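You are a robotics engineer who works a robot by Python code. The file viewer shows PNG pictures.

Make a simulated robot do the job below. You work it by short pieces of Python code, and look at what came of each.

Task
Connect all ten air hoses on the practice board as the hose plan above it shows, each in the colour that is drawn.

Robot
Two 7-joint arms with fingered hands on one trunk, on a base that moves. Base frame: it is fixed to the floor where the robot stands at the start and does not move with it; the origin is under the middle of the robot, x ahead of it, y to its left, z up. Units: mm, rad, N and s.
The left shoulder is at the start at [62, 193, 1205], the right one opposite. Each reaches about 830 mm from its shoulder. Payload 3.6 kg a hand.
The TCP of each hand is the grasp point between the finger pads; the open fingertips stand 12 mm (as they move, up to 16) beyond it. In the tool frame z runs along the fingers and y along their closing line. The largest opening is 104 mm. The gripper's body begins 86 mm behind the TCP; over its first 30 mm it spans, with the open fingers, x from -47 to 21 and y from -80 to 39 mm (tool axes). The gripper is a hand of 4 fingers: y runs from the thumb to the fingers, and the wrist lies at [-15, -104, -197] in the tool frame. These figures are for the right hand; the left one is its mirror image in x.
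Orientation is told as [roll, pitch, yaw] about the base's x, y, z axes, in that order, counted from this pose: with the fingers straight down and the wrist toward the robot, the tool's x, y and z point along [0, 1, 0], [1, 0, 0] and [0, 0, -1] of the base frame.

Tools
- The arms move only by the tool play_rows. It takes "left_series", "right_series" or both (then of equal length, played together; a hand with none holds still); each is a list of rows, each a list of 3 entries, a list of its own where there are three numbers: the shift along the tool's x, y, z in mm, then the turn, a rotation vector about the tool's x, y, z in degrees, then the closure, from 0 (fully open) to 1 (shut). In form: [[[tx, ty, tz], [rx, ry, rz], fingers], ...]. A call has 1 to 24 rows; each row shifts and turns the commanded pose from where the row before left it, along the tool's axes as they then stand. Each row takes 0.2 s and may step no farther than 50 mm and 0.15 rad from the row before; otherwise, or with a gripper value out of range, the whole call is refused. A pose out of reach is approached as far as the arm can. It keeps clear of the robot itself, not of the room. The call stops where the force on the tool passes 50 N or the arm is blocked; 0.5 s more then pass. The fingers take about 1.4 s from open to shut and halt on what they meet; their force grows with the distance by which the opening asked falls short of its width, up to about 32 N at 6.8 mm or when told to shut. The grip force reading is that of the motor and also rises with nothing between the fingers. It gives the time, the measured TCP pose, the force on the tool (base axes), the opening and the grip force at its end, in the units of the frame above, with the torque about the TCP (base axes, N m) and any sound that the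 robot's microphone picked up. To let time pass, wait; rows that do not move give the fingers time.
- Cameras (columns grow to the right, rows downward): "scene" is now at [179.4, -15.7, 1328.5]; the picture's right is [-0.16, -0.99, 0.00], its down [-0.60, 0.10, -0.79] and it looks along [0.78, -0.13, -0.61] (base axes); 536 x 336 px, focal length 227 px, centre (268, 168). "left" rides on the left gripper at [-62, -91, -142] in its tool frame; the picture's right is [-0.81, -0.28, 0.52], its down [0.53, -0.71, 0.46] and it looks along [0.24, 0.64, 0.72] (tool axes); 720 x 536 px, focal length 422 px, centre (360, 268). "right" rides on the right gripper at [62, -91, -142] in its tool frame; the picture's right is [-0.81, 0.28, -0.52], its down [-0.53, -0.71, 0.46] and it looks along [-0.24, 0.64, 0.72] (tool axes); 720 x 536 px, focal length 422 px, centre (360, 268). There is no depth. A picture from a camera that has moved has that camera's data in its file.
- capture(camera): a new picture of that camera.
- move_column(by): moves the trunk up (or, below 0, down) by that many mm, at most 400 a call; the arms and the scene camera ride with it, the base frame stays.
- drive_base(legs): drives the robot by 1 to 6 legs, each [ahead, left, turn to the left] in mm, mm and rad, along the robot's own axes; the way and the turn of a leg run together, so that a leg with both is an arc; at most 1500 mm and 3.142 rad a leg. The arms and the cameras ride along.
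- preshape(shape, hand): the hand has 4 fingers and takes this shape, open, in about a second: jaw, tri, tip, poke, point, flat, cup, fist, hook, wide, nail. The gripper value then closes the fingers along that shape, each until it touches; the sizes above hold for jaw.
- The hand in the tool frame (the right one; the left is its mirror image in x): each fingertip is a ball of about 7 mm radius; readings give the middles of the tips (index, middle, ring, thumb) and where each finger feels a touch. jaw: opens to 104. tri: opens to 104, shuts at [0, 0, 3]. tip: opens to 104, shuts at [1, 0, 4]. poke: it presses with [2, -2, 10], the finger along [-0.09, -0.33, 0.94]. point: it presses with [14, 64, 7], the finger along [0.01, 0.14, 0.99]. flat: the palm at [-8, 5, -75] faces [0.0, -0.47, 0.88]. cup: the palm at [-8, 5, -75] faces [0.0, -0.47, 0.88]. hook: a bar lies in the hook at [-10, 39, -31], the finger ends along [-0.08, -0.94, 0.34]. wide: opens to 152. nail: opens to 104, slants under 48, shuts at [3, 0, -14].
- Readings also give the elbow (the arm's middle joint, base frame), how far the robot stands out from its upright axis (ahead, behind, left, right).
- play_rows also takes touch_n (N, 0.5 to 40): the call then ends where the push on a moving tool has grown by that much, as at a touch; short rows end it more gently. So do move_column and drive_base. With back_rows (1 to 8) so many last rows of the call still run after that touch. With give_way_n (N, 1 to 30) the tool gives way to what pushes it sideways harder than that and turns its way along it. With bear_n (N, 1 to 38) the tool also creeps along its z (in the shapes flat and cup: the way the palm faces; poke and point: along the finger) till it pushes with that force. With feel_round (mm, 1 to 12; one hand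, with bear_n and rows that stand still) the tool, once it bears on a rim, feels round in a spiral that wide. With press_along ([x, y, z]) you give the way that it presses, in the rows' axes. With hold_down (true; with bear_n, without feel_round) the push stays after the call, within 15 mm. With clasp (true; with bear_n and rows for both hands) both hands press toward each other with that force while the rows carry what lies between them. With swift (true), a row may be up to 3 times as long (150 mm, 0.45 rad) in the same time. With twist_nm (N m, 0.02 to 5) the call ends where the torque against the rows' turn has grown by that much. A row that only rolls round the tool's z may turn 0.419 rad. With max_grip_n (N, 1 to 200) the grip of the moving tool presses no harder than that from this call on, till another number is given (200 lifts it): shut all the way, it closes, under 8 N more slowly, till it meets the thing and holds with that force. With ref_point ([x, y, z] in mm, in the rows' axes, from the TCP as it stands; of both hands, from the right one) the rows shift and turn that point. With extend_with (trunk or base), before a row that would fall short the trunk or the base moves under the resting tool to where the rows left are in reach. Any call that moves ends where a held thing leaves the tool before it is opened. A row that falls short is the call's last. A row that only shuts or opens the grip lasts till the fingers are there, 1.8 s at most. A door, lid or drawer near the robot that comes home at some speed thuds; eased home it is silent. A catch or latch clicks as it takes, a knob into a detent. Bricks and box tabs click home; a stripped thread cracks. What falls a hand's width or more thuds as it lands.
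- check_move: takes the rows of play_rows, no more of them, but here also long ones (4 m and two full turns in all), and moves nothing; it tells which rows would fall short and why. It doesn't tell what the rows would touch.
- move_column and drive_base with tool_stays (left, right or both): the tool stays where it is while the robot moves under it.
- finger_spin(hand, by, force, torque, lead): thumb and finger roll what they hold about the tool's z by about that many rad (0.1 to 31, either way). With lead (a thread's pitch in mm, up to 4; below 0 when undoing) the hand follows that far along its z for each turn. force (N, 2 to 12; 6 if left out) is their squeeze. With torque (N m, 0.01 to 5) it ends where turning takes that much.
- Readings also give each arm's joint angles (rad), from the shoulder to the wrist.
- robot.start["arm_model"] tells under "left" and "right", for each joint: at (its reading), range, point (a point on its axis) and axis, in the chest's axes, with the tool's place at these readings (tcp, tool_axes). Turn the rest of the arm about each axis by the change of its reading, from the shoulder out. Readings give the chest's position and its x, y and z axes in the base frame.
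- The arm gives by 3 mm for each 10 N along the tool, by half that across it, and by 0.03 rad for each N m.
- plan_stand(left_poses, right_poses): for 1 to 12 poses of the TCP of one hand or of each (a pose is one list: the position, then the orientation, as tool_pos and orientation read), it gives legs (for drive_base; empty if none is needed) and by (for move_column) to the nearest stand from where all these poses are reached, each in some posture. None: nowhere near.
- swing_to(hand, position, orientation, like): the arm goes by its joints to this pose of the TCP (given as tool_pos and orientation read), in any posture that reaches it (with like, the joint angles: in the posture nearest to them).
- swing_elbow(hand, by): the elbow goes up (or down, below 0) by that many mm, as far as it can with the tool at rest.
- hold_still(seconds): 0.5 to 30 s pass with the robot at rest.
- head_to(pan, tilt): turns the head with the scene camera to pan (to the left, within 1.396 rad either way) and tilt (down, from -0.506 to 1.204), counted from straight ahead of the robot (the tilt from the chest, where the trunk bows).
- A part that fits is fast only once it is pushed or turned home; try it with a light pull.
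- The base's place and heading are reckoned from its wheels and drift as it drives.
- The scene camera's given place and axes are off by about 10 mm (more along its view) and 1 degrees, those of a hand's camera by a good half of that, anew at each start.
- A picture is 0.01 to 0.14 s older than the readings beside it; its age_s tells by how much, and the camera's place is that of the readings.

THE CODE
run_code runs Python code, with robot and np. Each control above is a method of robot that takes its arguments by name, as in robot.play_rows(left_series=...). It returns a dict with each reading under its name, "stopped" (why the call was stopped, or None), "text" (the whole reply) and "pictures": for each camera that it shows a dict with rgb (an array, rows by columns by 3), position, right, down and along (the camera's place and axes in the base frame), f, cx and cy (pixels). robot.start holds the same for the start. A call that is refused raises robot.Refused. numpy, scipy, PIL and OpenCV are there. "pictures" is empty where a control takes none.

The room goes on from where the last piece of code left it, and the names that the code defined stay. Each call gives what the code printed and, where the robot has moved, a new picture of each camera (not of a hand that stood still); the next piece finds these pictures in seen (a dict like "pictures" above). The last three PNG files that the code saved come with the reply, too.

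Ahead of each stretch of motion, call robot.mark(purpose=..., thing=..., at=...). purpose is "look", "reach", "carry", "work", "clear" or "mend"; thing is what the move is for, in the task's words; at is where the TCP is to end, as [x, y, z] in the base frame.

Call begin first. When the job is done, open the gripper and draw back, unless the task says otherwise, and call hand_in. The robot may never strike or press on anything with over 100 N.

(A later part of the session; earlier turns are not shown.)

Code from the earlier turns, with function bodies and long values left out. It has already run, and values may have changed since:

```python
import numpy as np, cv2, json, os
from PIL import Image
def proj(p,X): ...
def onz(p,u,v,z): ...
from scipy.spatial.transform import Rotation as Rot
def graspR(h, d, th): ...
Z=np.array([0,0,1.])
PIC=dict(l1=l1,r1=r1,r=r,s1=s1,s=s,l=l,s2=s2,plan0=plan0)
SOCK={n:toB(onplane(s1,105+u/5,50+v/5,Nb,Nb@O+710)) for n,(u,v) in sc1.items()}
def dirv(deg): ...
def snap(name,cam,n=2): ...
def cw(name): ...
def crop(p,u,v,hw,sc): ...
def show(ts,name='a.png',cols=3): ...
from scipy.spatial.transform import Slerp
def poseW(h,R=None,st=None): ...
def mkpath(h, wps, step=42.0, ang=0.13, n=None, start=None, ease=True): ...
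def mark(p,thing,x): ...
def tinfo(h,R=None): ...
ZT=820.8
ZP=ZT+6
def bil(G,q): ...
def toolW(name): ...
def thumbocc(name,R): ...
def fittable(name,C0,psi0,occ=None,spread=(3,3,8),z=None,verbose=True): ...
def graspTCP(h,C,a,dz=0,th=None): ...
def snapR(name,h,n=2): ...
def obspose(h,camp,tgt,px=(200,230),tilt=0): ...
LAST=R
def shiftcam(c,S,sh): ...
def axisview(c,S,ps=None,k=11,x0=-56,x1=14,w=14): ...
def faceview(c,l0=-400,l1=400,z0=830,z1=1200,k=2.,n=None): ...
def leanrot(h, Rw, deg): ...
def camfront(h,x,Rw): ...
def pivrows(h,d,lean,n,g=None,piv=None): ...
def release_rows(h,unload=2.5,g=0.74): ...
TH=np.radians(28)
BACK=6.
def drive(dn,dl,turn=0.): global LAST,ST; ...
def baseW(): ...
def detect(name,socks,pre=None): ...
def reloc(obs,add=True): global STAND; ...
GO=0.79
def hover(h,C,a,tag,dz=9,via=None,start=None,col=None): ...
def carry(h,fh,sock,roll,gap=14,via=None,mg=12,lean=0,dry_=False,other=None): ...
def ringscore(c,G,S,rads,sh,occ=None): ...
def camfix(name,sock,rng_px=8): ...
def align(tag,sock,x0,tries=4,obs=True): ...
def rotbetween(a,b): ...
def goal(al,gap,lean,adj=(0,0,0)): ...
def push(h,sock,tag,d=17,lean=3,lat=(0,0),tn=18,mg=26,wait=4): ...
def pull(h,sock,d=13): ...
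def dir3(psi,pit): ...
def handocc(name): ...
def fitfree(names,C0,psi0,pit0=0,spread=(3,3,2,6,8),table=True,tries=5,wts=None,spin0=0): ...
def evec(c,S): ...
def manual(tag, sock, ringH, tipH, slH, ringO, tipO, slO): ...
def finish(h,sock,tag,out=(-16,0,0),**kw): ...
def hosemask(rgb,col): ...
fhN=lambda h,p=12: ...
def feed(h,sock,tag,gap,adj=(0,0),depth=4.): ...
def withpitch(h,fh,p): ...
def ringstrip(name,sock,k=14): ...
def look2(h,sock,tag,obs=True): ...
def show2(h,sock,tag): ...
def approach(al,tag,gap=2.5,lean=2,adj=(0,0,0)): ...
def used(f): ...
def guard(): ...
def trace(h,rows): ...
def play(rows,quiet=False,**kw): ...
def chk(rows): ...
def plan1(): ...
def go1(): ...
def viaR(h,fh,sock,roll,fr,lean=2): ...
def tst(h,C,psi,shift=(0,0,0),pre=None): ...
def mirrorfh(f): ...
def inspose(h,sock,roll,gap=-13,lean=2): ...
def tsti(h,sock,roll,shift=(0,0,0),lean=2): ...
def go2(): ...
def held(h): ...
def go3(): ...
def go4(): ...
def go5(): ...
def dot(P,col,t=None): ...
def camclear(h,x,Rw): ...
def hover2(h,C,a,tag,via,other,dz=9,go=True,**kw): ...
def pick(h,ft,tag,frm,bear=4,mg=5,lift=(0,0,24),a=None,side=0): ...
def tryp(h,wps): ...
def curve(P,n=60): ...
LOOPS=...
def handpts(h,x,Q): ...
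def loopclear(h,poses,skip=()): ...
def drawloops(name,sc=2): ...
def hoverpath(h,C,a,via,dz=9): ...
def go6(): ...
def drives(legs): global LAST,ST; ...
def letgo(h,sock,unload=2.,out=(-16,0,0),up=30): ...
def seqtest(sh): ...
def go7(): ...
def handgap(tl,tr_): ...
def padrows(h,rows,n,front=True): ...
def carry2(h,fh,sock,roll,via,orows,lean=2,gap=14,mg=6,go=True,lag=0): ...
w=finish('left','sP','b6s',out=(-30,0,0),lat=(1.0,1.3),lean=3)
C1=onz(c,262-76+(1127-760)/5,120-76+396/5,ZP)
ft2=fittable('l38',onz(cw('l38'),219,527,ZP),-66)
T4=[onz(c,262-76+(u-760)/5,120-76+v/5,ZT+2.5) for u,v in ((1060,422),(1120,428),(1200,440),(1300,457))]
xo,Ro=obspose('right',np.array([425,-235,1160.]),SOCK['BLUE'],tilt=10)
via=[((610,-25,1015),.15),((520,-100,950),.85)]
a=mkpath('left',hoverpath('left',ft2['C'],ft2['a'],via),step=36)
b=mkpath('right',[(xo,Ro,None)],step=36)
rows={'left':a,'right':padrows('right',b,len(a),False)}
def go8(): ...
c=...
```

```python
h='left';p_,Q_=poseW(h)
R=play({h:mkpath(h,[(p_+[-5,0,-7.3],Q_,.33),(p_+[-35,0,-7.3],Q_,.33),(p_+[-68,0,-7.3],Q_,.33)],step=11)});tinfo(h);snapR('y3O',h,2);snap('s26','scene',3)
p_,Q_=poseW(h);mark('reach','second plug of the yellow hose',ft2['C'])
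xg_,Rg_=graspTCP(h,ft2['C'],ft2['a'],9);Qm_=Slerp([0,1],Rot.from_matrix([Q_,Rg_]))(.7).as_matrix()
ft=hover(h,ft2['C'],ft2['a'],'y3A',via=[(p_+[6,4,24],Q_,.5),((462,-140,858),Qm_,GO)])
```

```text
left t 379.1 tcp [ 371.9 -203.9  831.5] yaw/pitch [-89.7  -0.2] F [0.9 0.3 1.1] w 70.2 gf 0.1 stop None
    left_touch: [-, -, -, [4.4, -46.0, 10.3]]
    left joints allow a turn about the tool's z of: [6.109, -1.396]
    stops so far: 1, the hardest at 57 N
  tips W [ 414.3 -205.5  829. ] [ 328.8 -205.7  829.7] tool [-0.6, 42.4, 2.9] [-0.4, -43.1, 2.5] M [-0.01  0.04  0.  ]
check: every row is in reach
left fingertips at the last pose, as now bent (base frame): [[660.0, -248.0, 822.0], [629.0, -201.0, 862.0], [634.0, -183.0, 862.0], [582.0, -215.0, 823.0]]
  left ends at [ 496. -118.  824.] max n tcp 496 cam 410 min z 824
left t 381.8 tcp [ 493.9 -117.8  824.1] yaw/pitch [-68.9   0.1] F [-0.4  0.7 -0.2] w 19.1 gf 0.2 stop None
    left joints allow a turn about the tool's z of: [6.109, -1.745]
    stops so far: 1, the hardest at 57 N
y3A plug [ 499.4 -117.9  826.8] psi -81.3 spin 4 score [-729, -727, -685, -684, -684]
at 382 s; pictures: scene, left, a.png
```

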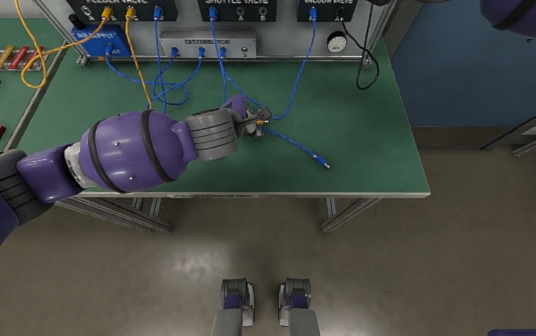

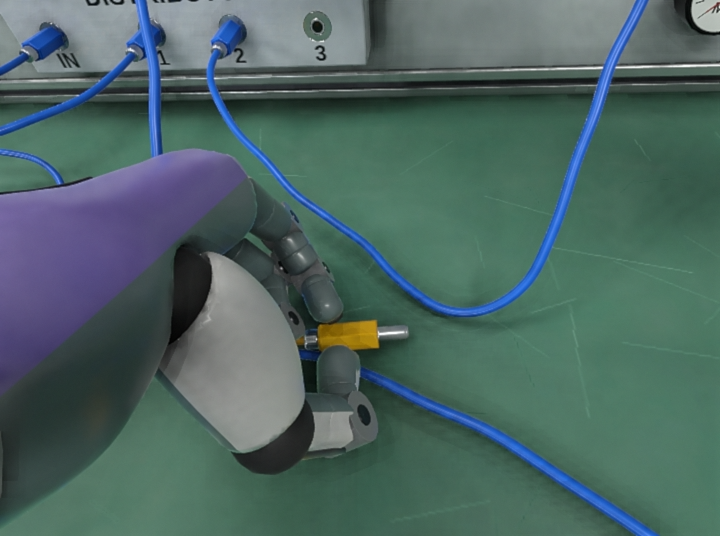

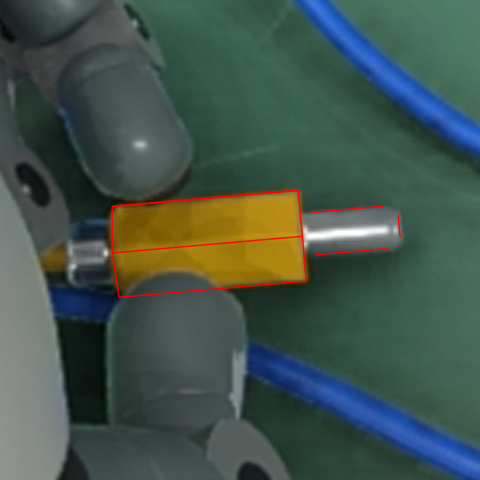

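```python
snap('s27','scene',6);c=cw('y3A')
for u,v in ((302,353),(316,355),(362,374),(420,400),(500,436)):
    P=onz(c,u,v,ZT+2.3);d=P-(ft['C']-ft['a']*6);print(P.round(1),'station',round(d@ft['a'],1),'lateral',round(d@np.cross(Z,ft['a']),1))
show([crop(cw('s26'),265,130,60,5),crop(cw('s27'),265,130,60,5),crop(cw('y3A'),345,350,60,5),cv2.resize(PIC['y3O']['rgb'][:,:536],(600,600))],'a.png',cols=2)
```

```text
[492.2 -98.  823.1] station -14.7 lateral -4.1
[ 491.6 -104.3  823.1] station -8.7 lateral -5.6
[ 484.  -124.7  823.1] station 10.4 lateral -16.3
[ 474.3 -148.3  823.1] station 32.2 lateral -29.3
[ 462.5 -177.   823.1] station 58.9 lateral -45.3
at 382 s; pictures: a.png
```

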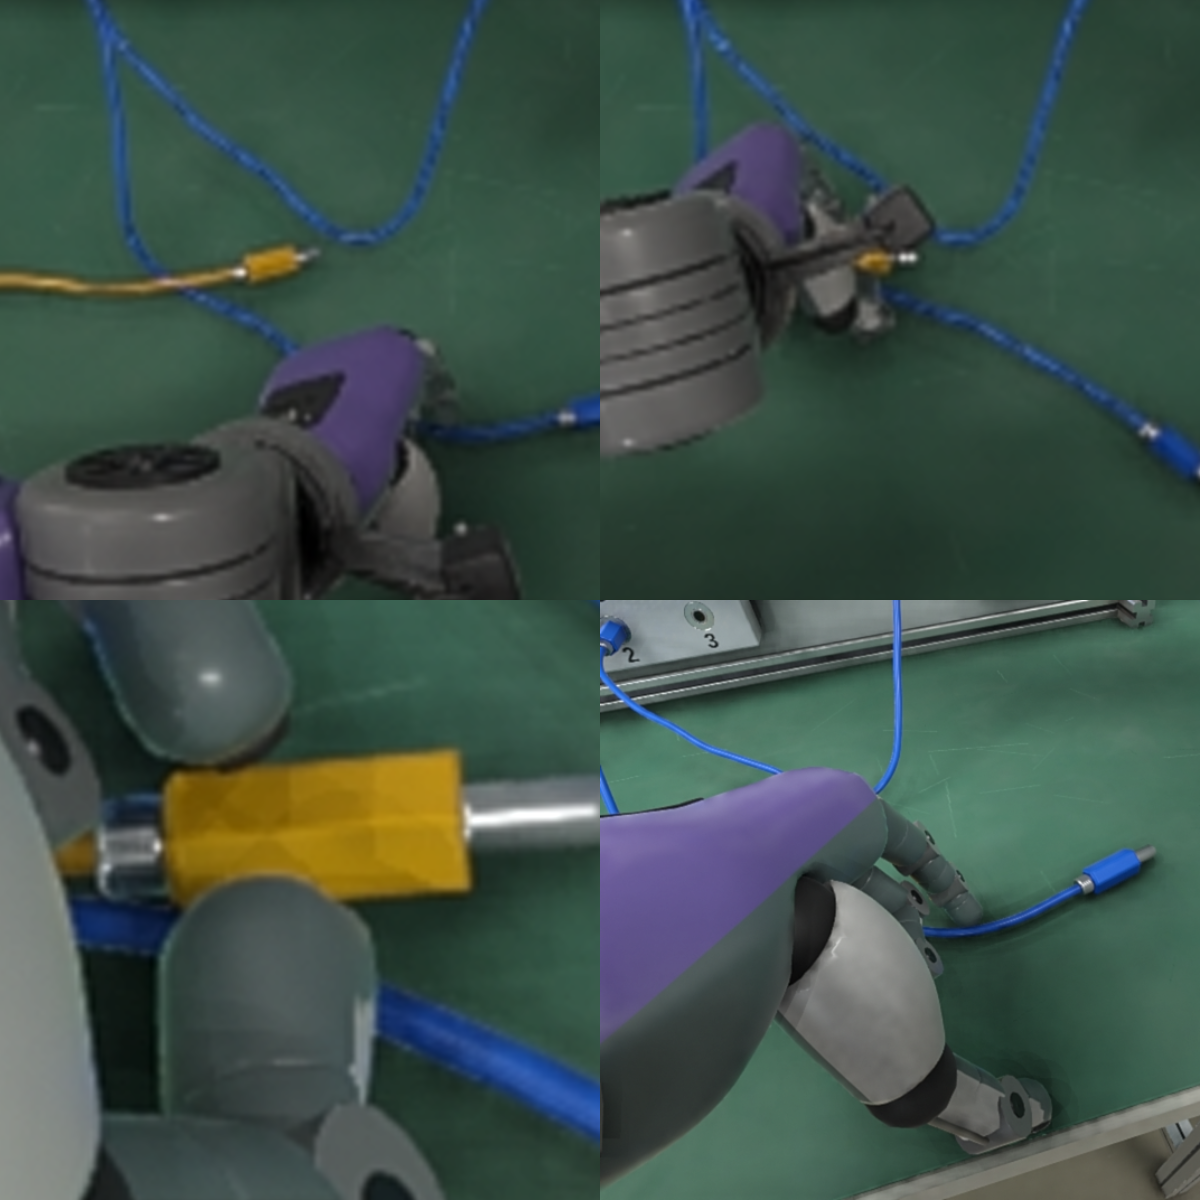

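```python
def plan9(mid1,mid2):
    h='right';Rg=graspR(h,dirv(88),TH);tb=np.array([0,41.3,2.]);xg=np.array([472,-203,ZT+16])-Rg@tb;p,Q=poseW(h)
    sl=Slerp([0,1],Rot.from_matrix([Q,Rg]))
    a=mkpath(h,[(mid1,sl(.45).as_matrix(),.6),(mid2,sl(.95).as_matrix(),.35),(xg+[-3,0,22],Rg,.33),(xg,Rg,.33)],step=38)
    tr_=trace(h,a);print(handgap([poseW('left')]*len(a),tr_),{k:v for k,v in loopclear(h,tr_).items() if v[0]<60});chk({h:a});return a,xg
a9,xg9=plan9((470,-235,1075),(405,-225,940))
a9,xg9=plan9((455,-245,1060),(400,-230,930))
```

```text
[146, 134, 127, 120, 106, 88, 72, 68, 75, 73, 67, 62] {'B3': (32, 11), 'K1': (29, 8), 'B4': (19, 11)}
check: right hand would fall short: row 6, 7 (row 6: joint 4 at its end (1 is at the shoulder); short by 5.0 mm and 0.017 rad; another posture of the arm reaches the last pose; with extend_with the robot looks for a place from which the rows are in reach)
right fingertips at the last pose, as now bent (base frame): [[527.0, -267.0, 852.0], [493.0, -269.0, 877.0], [477.0, -280.0, 877.0], [499.0, -240.0, 853.0]]
  right ends at [ 431. -202.  839.] max n tcp 554 cam 407 min z 839
[145, 132, 125, 122, 115, 103, 88, 78, 77, 83, 75, 67, 62] {'B3': (32, 12), 'K1': (28, 8), 'B4': (19, 12)}
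check: right hand would fall short: row 7, 8 (row 7: joint 4 at its end (1 is at the shoulder); short by 22.0 mm and 0.087 rad; another posture of the arm reaches the last pose; with extend_with the robot looks for a place from which the rows are in reach)
right fingertips at the last pose, as now bent (base frame): [[527.0, -267.0, 853.0], [493.0, -269.0, 877.0], [477.0, -280.0, 877.0], [499.0, -240.0, 853.0]]
  right ends at [ 431. -202.  839.] max n tcp 554 cam 408 min z 839
at 382 s; pictures: scene
```

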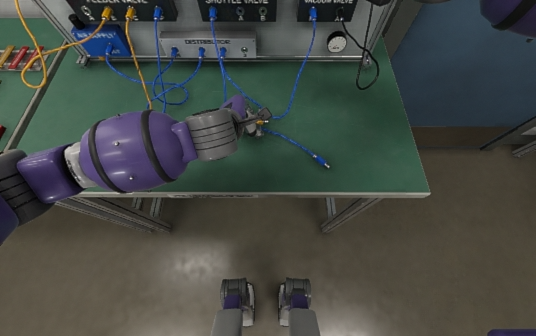

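```python
a9,xg9=plan9((490,-222,1062),(424,-215,925))
Rg_=graspR('right',dirv(88),TH);tr_=trace('right',a9)
a10=mkpath('right',[(xg9+[-5,0,-7],Rg_,.33),(xg9+[-40,0,-7],Rg_,.33),(xg9+[-75,3,-7],Rg_,.33)],step=14,start=tr_[-1])
for r_ in a10: r_[2]=.33
if 'every row' in chk({'right':a9+a10}):
    mark('mend','hold the blue strand away from the yellow plug',xg9+[-75,3,-7])
    R=play({'right':a9});tinfo('right');snapR('y3P','right',2);snapR('y3Q','left',2)
    c=cw('y3Q');print([onz(c,u,v,ZT+2.3).round(0) for u,v in ((500,436),(600,500))])
```

```text
[146, 133, 124, 113, 96, 77, 63, 61, 69, 71, 67, 62] {'B3': (32, 11), 'K1': (20, 8), 'B4': (19, 11)}
check: every row is in reach
right fingertips at the last pose, as now bent (base frame): [[526.0, -267.0, 853.0], [493.0, -269.0, 877.0], [477.0, -279.0, 877.0], [499.0, -240.0, 854.0]]
  right ends at [ 431. -202.  839.] max n tcp 557 cam 411 min z 839
check: every row is in reach
right fingertips at the last pose, as now bent (base frame): [[474.0, -213.0, 846.0], [440.0, -215.0, 870.0], [424.0, -226.0, 870.0], [447.0, -187.0, 846.0]]
  right ends at [ 356. -199.  832.] max n tcp 557 cam 411 min z 832
right t 384.6 tcp [ 432.6 -204.9  838.7] yaw/pitch [88.2 -0. ] F [-0.5  0.7  0.7] w 70.2 gf 0.1 stop None
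    right joints allow a turn about the tool's z of: [1.92, -5.934]
    stops so far: 1, the hardest at 57 N
  tips W [ 474.3 -205.3  837.3] [ 389.6 -203.1  836.8] tool [0.1, 41.7, 1.7] [-0.4, -43.0, 1.8] M [-0.02 -0.06 -0.01]
[array([ 462., -177.,  823.]), array([ 444., -207.,  823.])]
at 385 s; pictures: scene, right
```

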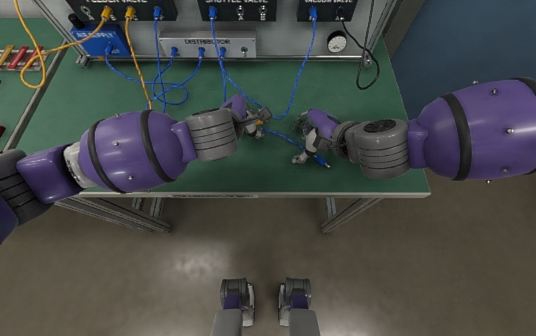

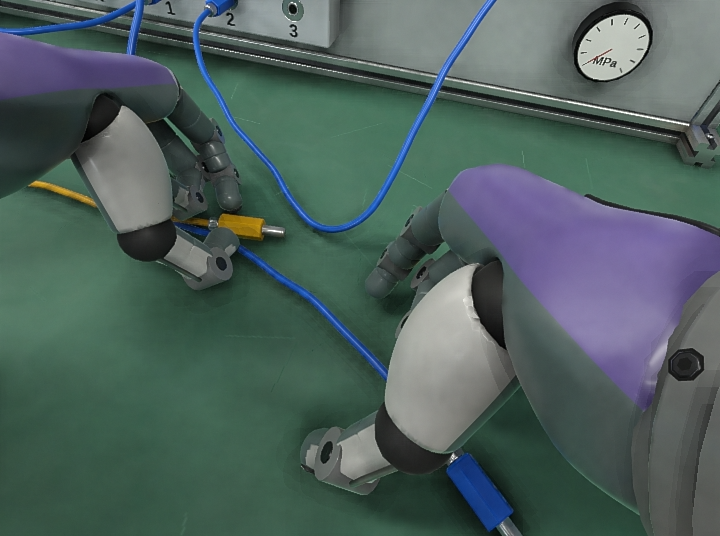

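```python
h='right';p_,Q_=poseW(h)
rows={h:mkpath(h,[(p_+[-4,8,-8],Q_,.33),(p_+[-40,17,-8],Q_,.33),(p_+[-78,25,-8],Q_,.33)],step=13)}
print(handgap([poseW('left')]*len(rows[h]),trace(h,rows[h])))
if 'every row' in chk(rows):
    R=play(rows);tinfo(h);snapR('y3B','left',3);snapR('y3Br','right',2)
    ft=fittable('y3B',ft['C'],-78,thumbocc('y3B',R),spread=(3,3,6));show([ft['img'],crop(cw('y3B'),345,380,80,3)])
```

```text
[59, 54, 53, 53, 54, 58, 63, 66]
check: every row is in reach
right fingertips at the last pose, as now bent (base frame): [[506.0, -208.0, 829.0], [453.0, -197.0, 869.0], [437.0, -208.0, 869.0], [446.0, -148.0, 829.0]]
  right ends at [ 355. -180.  831.] max n tcp 431 cam 344 min z 831
right t 386.7 tcp [ 354.  -180.   831.2] yaw/pitch [88.2 -0. ] F [-0.3  0.   0.6] w 70.3 gf 0.2 stop None
    right joints allow a turn about the tool's z of: [1.571, -1.047]
    stops so far: 1, the hardest at 57 N
  tips W [ 395.7 -180.4  829.9] [ 310.  -178.5  829.7] tool [0.1, 41.7, 1.7] [-0.5, -44.0, 1.3] M [0.03 0.01 0.  ]
y3B plug [ 496.4 -117.8  826.8] psi -75.0 spin 4 score [-808, -808, -807, -807, -807]
at 387 s; pictures: scene, right, a.png
```

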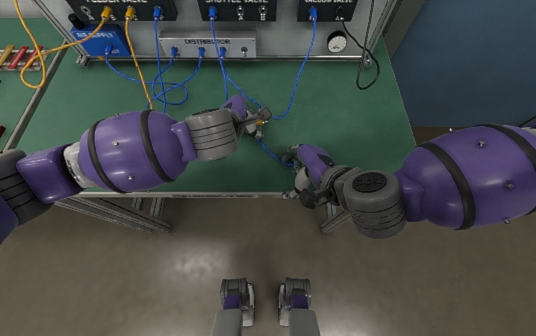

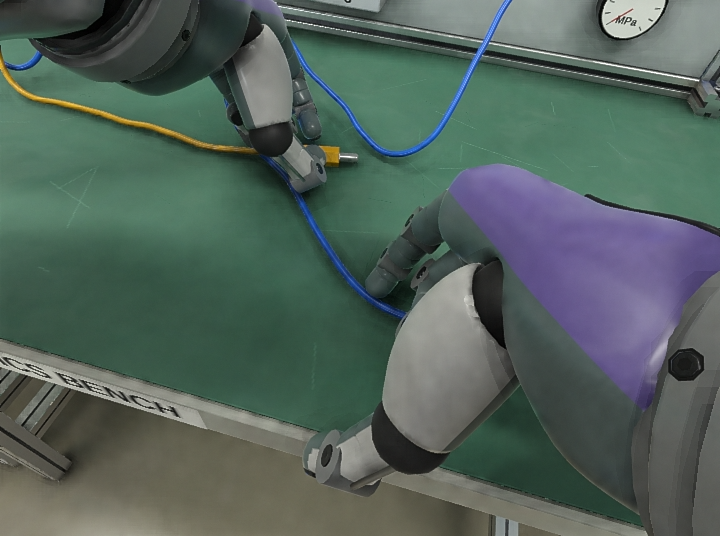

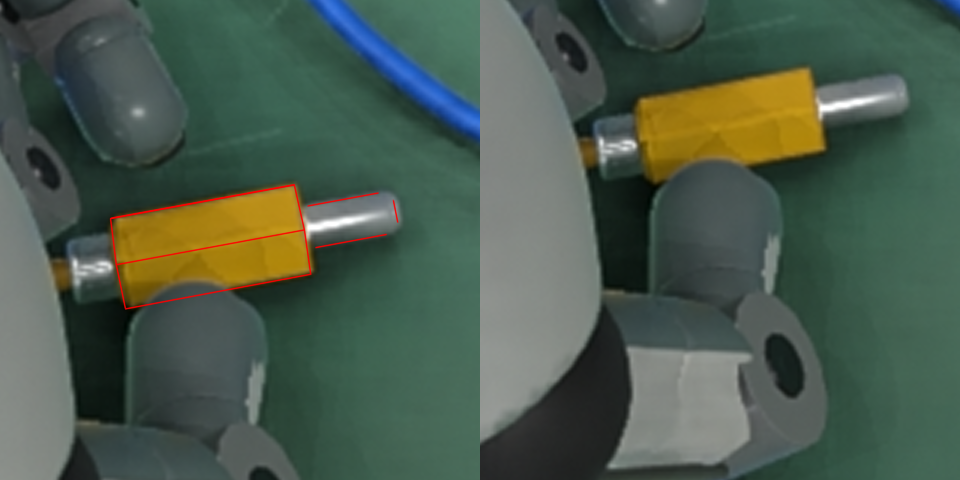

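```python
c=cw('y3Br');TT=[]
for u,v in ((268,162),(285,177),(298,197),(312,222),(335,260)):
    P=onz(c,u,v,ZT+2.3);d=P-(ft['C']-ft['a']*6);TT.append((d@ft['a'],d@np.cross(Z,ft['a'])))
print(np.round(TT,1),onz(c,357,158,ZP)-(ft['C']+ft['a']*25))
s44=np.interp(44,[-t[1] for t in TT],[t[0] for t in TT]);print('station at lateral 44:',s44)
if s44<-7: fh=pick('left',ft,'y3','y3B')
```

```text
[[-29.   -4. ]
 [-15.9 -19.5]
 [ -5.7 -39.2]
 [  4.6 -61.6]
 [ 19.1 -91.4]] [ 1.36 -0.21  0.  ]
station at lateral 44: -3.474166320502059
at 387 s; pictures: none, as the robot has not moved
```

```python
h='right';p_,Q_=poseW(h)
rows={h:mkpath(h,[(p_+[-10,42,0],Q_,.33)],step=13)};print(handgap([poseW('left')]*len(rows[h]),trace(h,rows[h])))
if 'every row' in chk(rows):
    R=play(rows);snapR('y3B','left',3);snapR('y3Br','right',2)
    ft=fittable('y3B',ft['C'],-75,thumbocc('y3B',R),spread=(3,3,6));show([ft['img'],crop(cw('y3Br'),370,210,80,3)])
```

```text
[64, 57, 51, 46, 44]
check: every row is in reach
right fingertips at the last pose, as now bent (base frame): [[528.0, -171.0, 829.0], [475.0, -160.0, 869.0], [459.0, -171.0, 869.0], [467.0, -110.0, 828.0]]
  right ends at [ 344. -138.  831.] max n tcp 353 cam 265 min z 831
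right t 388.0 tcp [ 345.4 -138.5  832.3] yaw/pitch [88.2 -0.3] F [ 0.3 -0.6  0.2] w 70.2 gf 0.1 stop None
    right joints allow a turn about the tool's z of: [1.396, -1.222]
    stops so far: 1, the hardest at 57 N
y3B plug [ 497.6 -105.3  826.8] psi -89.0 spin -1 score [-644, -644, -288, -285, -285]
at 388 s; pictures: scene, right, a.png
```

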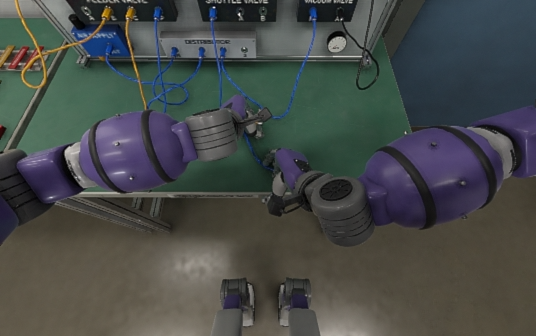

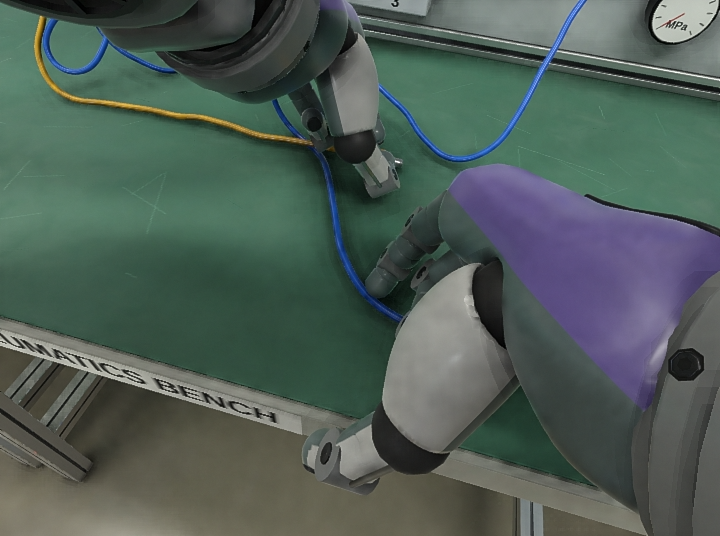

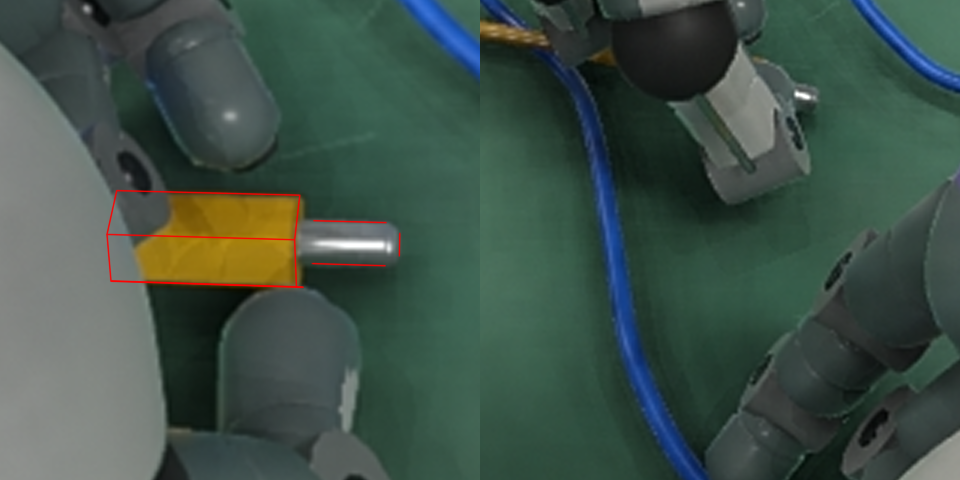

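```python
c=cw('y3Br');TT=[];ag=dirv(-84)
for u,v in ((318,153),(326,170),(331,195),(336,228),(347,262)):
    P=onz(c,u,v,ZT+2.3);d=P-(ft['C']-ft['a']*6);TT.append((d@ag,d@np.cross(Z,ag)))
print(np.round(TT,1))
s44=np.interp(44,[-t[1] for t in TT],[t[0] for t in TT]);print('station at lateral 44:',s44)
if s44<-9:
    mark('reach','second plug of the yellow hose',ft['C'])
    xg_,Rg_=graspTCP('left',ft['C']-ft['a']*BACK+ag*BACK,ag,8);play({'left':mkpath('left',[(xg_,Rg_,GO)],start=toolW('y3B'),n=3)},quiet=True);snapR('y3C','left',2)
    ft=fittable('y3C',ft['C'],ft['psi'],thumbocc('y3C',LAST),spread=(2,2,4))
    fh=pick('left',ft,'y3','y3C',a=dirv(ft['psi']+3))
```

```text
[[-28.8   2. ]
 [-19.4 -16.2]
 [-11.1 -41.4]
 [ -2.5 -70.6]
 [  8.3 -95.9]]
station at lateral 44: -10.365157362624052
y3C plug [ 497.4 -104.7  826.8] psi -89.6 spin 3 score [-796, -796, -796, -796, -795]
left t 391.6 tcp [ 498.2 -103.   814.7] yaw/pitch [-86.7  -0.2] F [-1.1  0.   4.1] w 10.2 gf 5.2 stop None
    left_touch: [[-0.1, 11.6, -9.7], -, -, [0.2, -11.6, -9.3]]
    left joints allow a turn about the tool's z of: [5.934, -2.269]
    stops so far: 1, the hardest at 57 N
  tips W [508.9 -98.8 828.5] [484.6 -99.2 828.4] tool [-3.3, 10.9, -13.9] [-2.3, -13.4, -14.2] M [ 0.02 -0.01 -0.03]
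left t 392.9 tcp [ 497.9 -103.   836.8] yaw/pitch [-86.7  -0.2] F [0.1 0.4 0.3] w 7.6 gf 2.6 stop None
    left_touch: [[-1.5, 5.3, -11.7], -, -, [-2.3, -8.1, -11.8]]
    left joints allow a turn about the tool's z of: [6.109, -2.094]
    stops so far: 1, the hardest at 57 N
  tips W [508.1 -98.6 850.4] [484.4 -99.2 850.5] tool [-3.0, 10.3, -13.9] [-2.3, -13.4, -14.2] M [-0.02 -0.01  0.01]
along,left,up,yaw,pitch,spin [ 6.2 -0.4 -2.6 -3.1  1.2  4.8]
along,left,up,yaw,pitch,spin [ 6.3 -0.6 -2.7 -3.1  1.2  4.3]
at 393 s; pictures: scene, left, a.png
```

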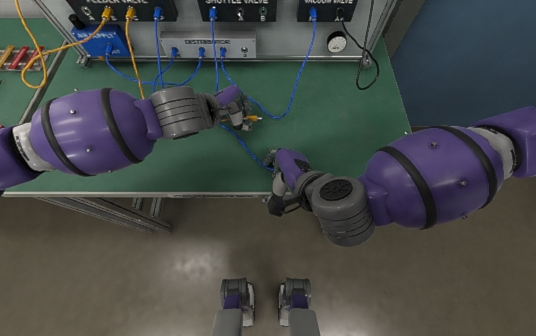

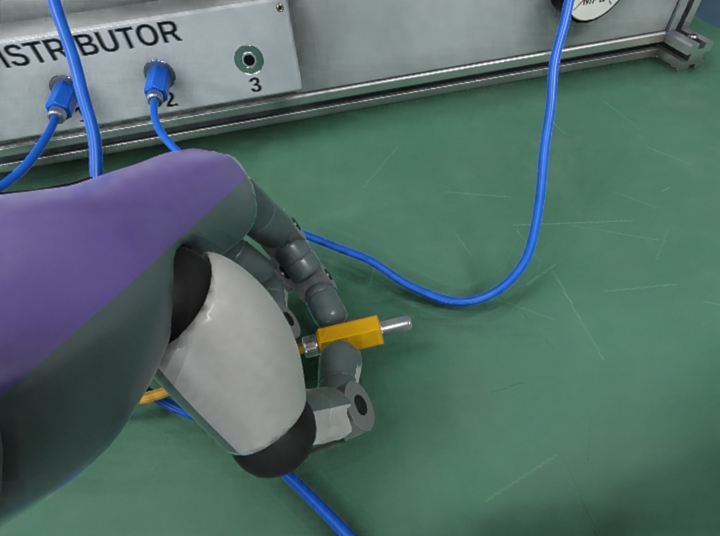

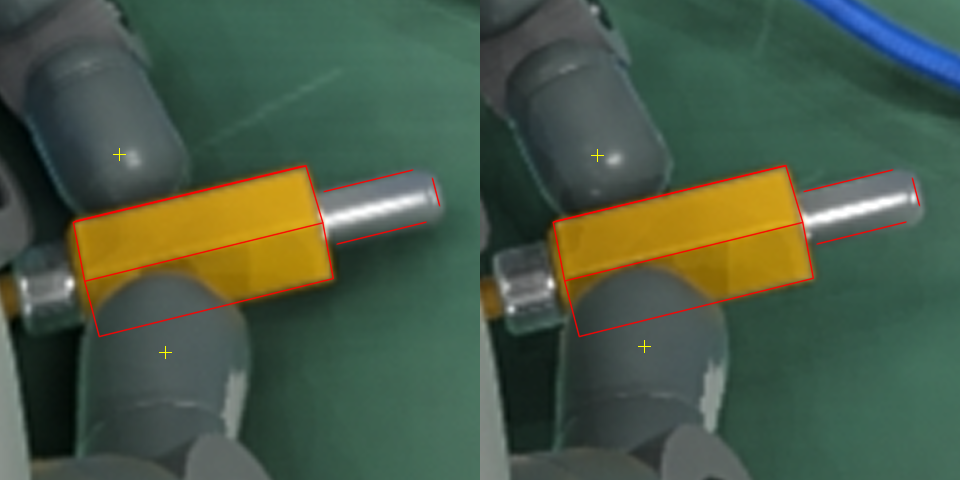

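```python
f13=withpitch('left',fh,12)
p_,Q_=poseW('right')
for cam in ((310,-130,975),(305,-170,965)):
    xo,Ro=obspose('right',np.array(cam,float),SOCK['BLUE'],tilt=10);sl=Slerp([0,1],Rot.from_matrix([Q_,Ro]))
    o1=mkpath('right',[(p_+[35,-30,0],Q_,.33),(p_+[68,-48,2],Q_,.33)],step=16)
    t1=trace('right',o1)[-1];o2=mkpath('right',[(t1[0]+[8,5,45],sl(.15).as_matrix(),.45),(xo,Ro,GO)],start=t1,step=36)
    orows=o1+o2;print(xo)
    via=[((492,-95,940),.15),((520,0,1050),.55),((580,160,1088),.92)]
    carry2('left',f13,'BLUE',35,via,orows,lag=0,go=False)
```

```text
[481.28 -77.63 989.43]
gap [61, 66, 82, 94, 109, 131, 158, 186, 213, 236, 249, 258, 268, 277, 288, 298, 307, 313, 306, 304]
left {'Y1': (25, 19), 'B2': (100, 0), 'B1': (109, 0), 'B3': (9, 0), 'Y2': (28, 0), 'K1': (204, 3), 'B4': (-7, 0)}
right {'Y1': (325, 19), 'B2': (204, 19), 'B1': (214, 19), 'B3': (38, 9), 'Y2': (79, 9), 'K1': (61, 12), 'B4': (22, 8)}
cam clear at home 15.0
check: every row is in reach
left fingertips at the last pose, as now bent (base frame): [[965.0, -79.0, 1075.0], [953.0, -57.0, 1111.0], [940.0, -45.0, 1115.0], [952.0, -92.0, 1089.0]]
right fingertips at the last pose, as now bent (base frame): [[659.0, -199.0, 1023.0], [595.0, -198.0, 1001.0], [583.0, -214.0, 998.0], [625.0, -182.0, 947.0]]
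  left ends at [ 643.  210. 1070.] max n tcp 643 cam 676 min z 853
  right ends at [481. -78. 989.] max n tcp 481 cam 326 min z 832
[ 473.5  -109.5   980.45]
gap [61, 66, 82, 94, 109, 131, 158, 186, 213, 236, 249, 258, 270, 282, 296, 310, 324, 336, 336, 337]
left {'Y1': (25, 19), 'B2': (100, 0), 'B1': (109, 0), 'B3': (9, 0), 'Y2': (28, 0), 'K1': (204, 3), 'B4': (-7, 0)}
right {'Y1': (356, 19), 'B2': (227, 19), 'B1': (236, 19), 'B3': (38, 9), 'Y2': (79, 9), 'K1': (60, 12), 'B4': (22, 8)}
cam clear at home 15.0
check: every row is in reach
left fingertips at the last pose, as now bent (base frame): [[965.0, -79.0, 1075.0], [953.0, -57.0, 1111.0], [940.0, -45.0, 1115.0], [952.0, -92.0, 1089.0]]
right fingertips at the last pose, as now bent (base frame): [[631.0, -216.0, 1015.0], [567.0, -218.0, 992.0], [557.0, -234.0, 989.0], [597.0, -201.0, 938.0]]
  left ends at [ 643.  210. 1070.] max n tcp 643 cam 676 min z 853
  right ends at [ 473. -110.  980.] max n tcp 473 cam 326 min z 832
at 393 s; pictures: scene
```

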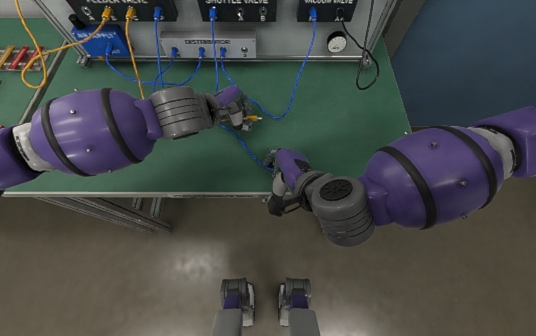

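```python
xo,Ro=obspose('right',np.array([310,-130,975.]),SOCK['BLUE'],tilt=10);sl=Slerp([0,1],Rot.from_matrix([Q_,Ro]))
o1=mkpath('right',[(p_+[35,-30,0],Q_,.33),(p_+[68,-48,2],Q_,.33)],step=16)
t1=trace('right',o1)[-1];o2=mkpath('right',[(t1[0]+[8,5,45],sl(.15).as_matrix(),.45),(xo,Ro,GO)],start=t1,step=36)
R=carry2('left',f13,'BLUE',35,via,o1+o2)
if R is not None: show2('left','BLUE','y3p')
```

```text
gap [61, 66, 82, 94, 109, 131, 158, 186, 213, 236, 249, 258, 268, 277, 288, 298, 307, 313, 306, 304]
left {'Y1': (25, 19), 'B2': (100, 0), 'B1': (109, 0), 'B3': (9, 0), 'Y2': (28, 0), 'K1': (204, 3), 'B4': (-7, 0)}
right {'Y1': (325, 19), 'B2': (204, 19), 'B1': (214, 19), 'B3': (38, 9), 'Y2': (79, 9), 'K1': (61, 12), 'B4': (22, 8)}
cam clear at home 15.0
check: every row is in reach
left fingertips at the last pose, as now bent (base frame): [[965.0, -79.0, 1075.0], [953.0, -57.0, 1111.0], [940.0, -45.0, 1115.0], [952.0, -92.0, 1089.0]]
right fingertips at the last pose, as now bent (base frame): [[659.0, -199.0, 1023.0], [595.0, -198.0, 1001.0], [583.0, -214.0, 998.0], [625.0, -182.0, 947.0]]
  left ends at [ 643.  210. 1070.] max n tcp 643 cam 676 min z 853
  right ends at [481. -78. 989.] max n tcp 481 cam 326 min z 832
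left t 397.4 tcp [ 642.1  210.7 1070.6] yaw/pitch [-4.6 -8.6] F [-0.5  0.2 -0.1] w 6.1 gf 3.1 stop None
    left_touch: [[-1.0, 4.3, -8.7], -, -, [-1.2, -7.2, -11.1]]
    left joints allow a turn about the tool's z of: [2.793, -0.698]
    right joints allow a turn about the tool's z of: [2.618, -3.84]
    stops so far: 1, the hardest at 57 N
right t 397.4 tcp [481.5 -75.5 987.6] yaw/pitch [103.2  -1.2] F [ 0.5 -0.2 -0.1] w 22.8 gf 0.1 stop None
    left joints allow a turn about the tool's z of: [2.793, -0.698]
    right joints allow a turn about the tool's z of: [2.618, -3.84]
    stops so far: 1, the hardest at 57 N
  tips W [ 642.   226.1 1077.3] [ 640.1  207.9 1090. ] tool [-4.7, 8.7, -13.6] [-2.3, -13.4, -14.2] M [0.03 0.01 0.02]
at 398 s; pictures: scene, right, left, c.png
```

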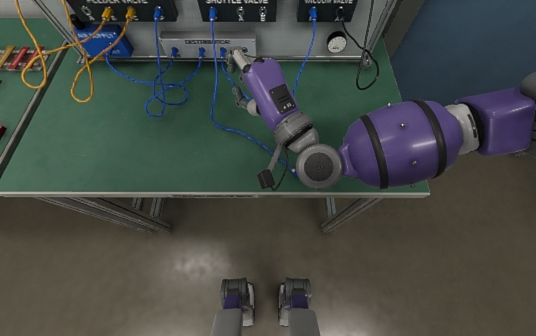

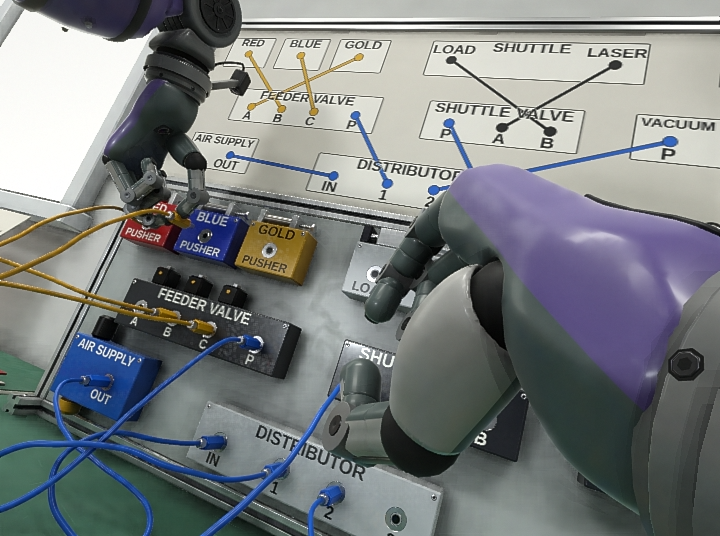

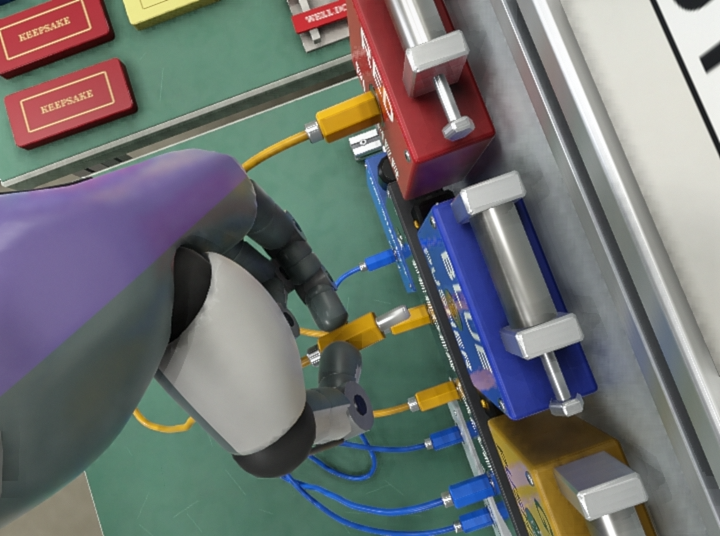

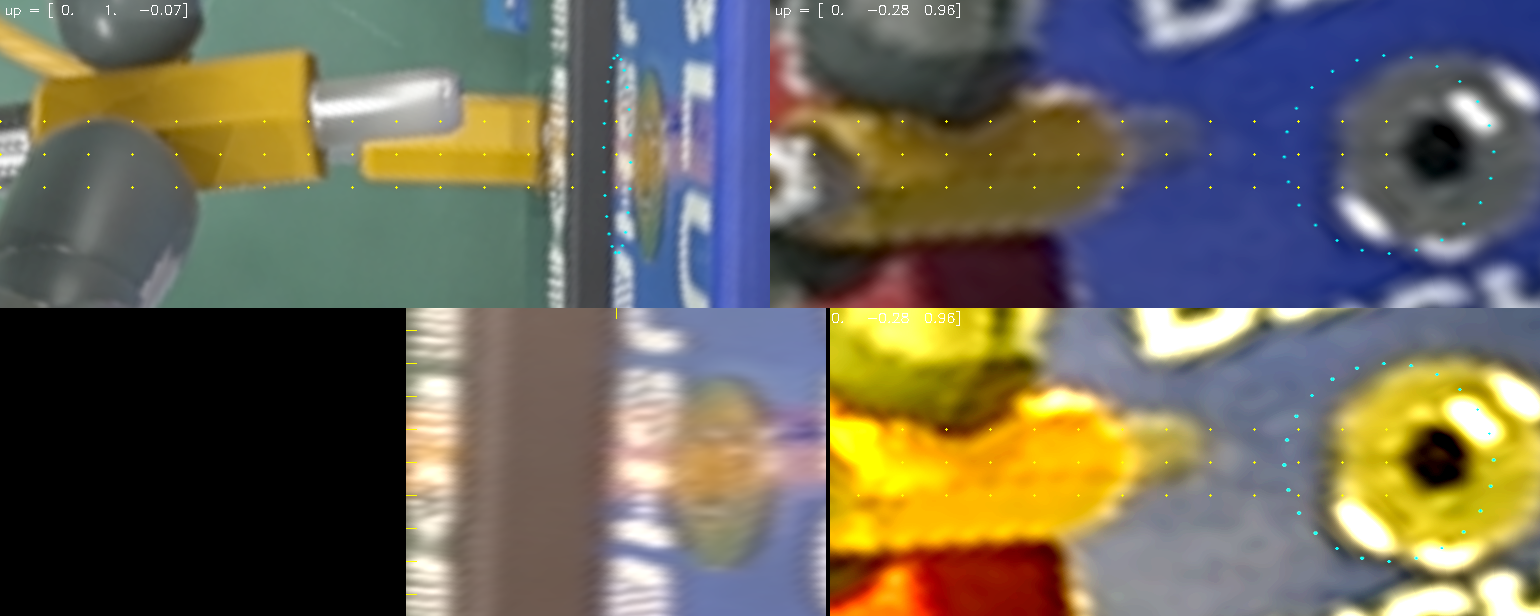

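```python
al=manual('y3p','BLUE',(650,165.5),(461,100),6.3,(1438,151),(1174,138),5.0)
for L in (2,3,4):
    xA,RA=goal(al,2.5,L);print(L,camclear('left',xA,RA),camclear('left',xA+[15.5,0,0],RA))
approach(al,'y3q',gap=3,lean=4)
```

```text
tip-S [-17.2   6.2   3.1] gap by observer 24.0 yaw,pitch [6.9 7.2] in hand yaw,pitch [ 0.3 19.6]
2 12.0 -3.5
3 14.8 -0.7
4 17.7 2.2
cam front at home (np.float64(715.8), array([ 221., 1266.]))
check: every row is in reach
left fingertips at the last pose, as now bent (base frame): [[973.0, -93.0, 1075.0], [966.0, -71.0, 1111.0], [953.0, -58.0, 1116.0], [960.0, -105.0, 1088.0]]
  left ends at [ 655.  207. 1070.] max n tcp 655 cam 702 min z 1070
left t 399.1 tcp [ 654.1  208.4 1067.9] yaw/pitch [ -9.1 -12.6] F [-0.  -0.3 -0.2] w 5.6 gf 3.3 stop None
    left_touch: [[-0.2, 4.9, -9.1], -, -, [-1.8, -7.5, -9.3]]
    left joints allow a turn about the tool's z of: [2.618, -0.349]
    stops so far: 1, the hardest at 57 N
[1.831, 0.731, -0.897, 1.025, 1.068, -1.799, 1.834]
at 399 s; pictures: scene, left, c.png
```

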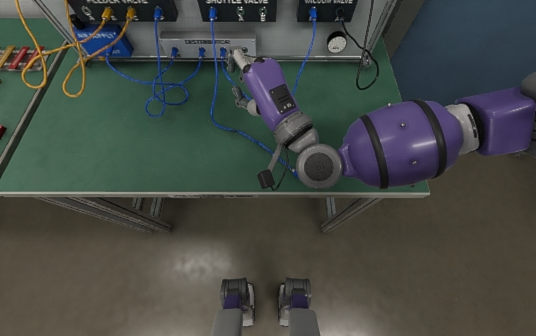

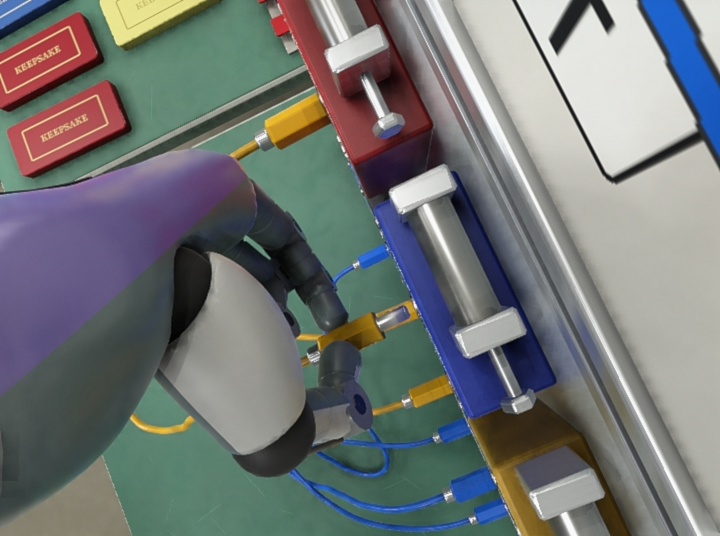

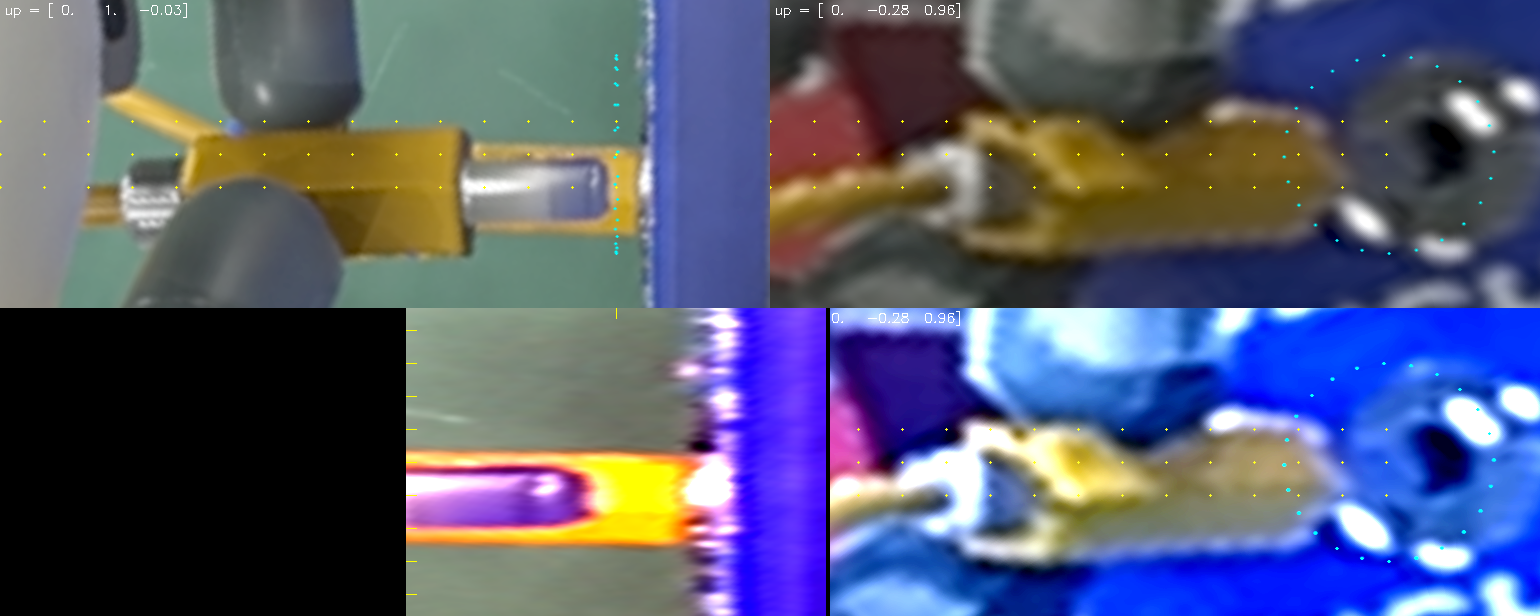

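```python
def topview(name,z,l0,n0=686,hw=60,sc=8):
    c=cw(name);ll=l0+hw-(np.arange(2*hw*sc)+.5)/sc;nn=n0+25-(np.arange(45*sc)+.5)/sc
    P=np.stack(np.broadcast_arrays(nn[:,None],ll[None,:],z),-1)-c['position'];d=P@c['along']
    im=cv2.remap(c['rgb'],(c['cx']+c['f']*(P@c['right'])/d).astype(np.float32),(c['cy']+c['f']*(P@c['down'])/d).astype(np.float32),cv2.INTER_CUBIC)
    for k in range(-hw,hw+1,4): cv2.circle(im,(int((hw-k)*sc),25*sc),1 if k%20 else 3,(255,0,0),-1)
    return im
show([topview('y3ph',1109.,214.6),topview('y3qh',1109.,214.6)],'a.png',cols=1)
```

```text
at 399 s; pictures: a.png
```

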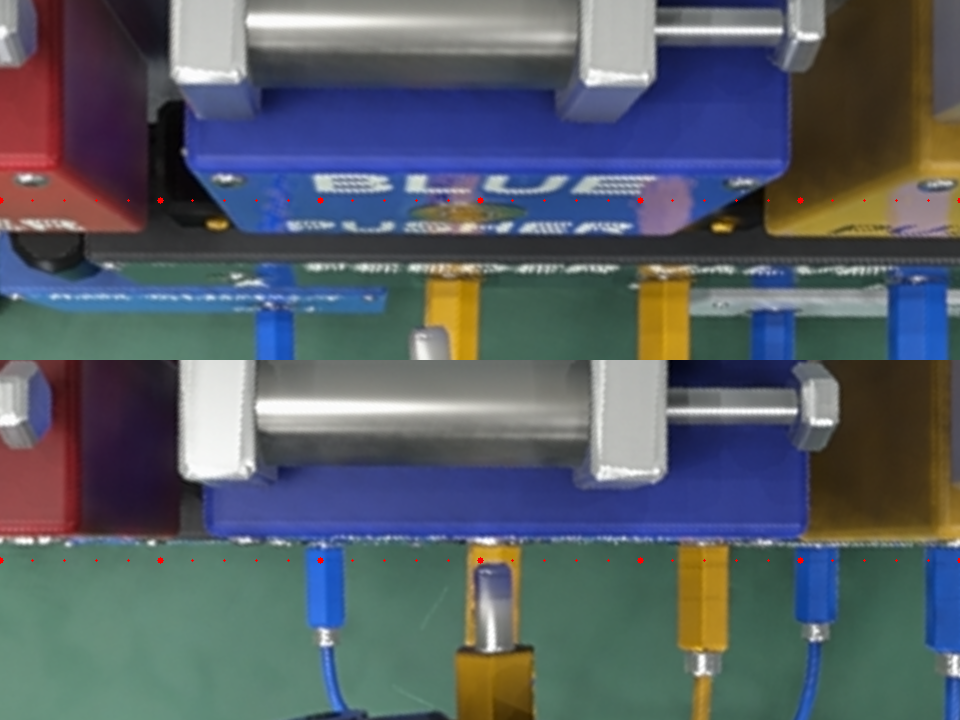

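```python
ims=feed('left','BLUE','y3r',3.4,(.2,1.1));print(camclear('left',*poseW('left')))
```

```text
left t 400.8 tcp [ 661.2  208.1 1068.4] yaw/pitch [ -9.2 -12.6] F [-2.3  0.6 -0.3] w 5.5 gf 2.7 stop None
    left_touch: [[-1.0, 3.8, -9.7], -, -, [-3.7, -7.1, -9.6]]
    left joints allow a turn about the tool's z of: [2.443, -0.349]
    stops so far: 1, the hardest at 57 N
  tips W [ 661.1  223.  1073.4] [ 659.8  206.8 1088. ] tool [-2.6, 9.3, -12.4] [-2.0, -12.3, -15.2] M [-0.01 -0.01 -0.02]
9.2
at 401 s; pictures: scene, left, a.png
```

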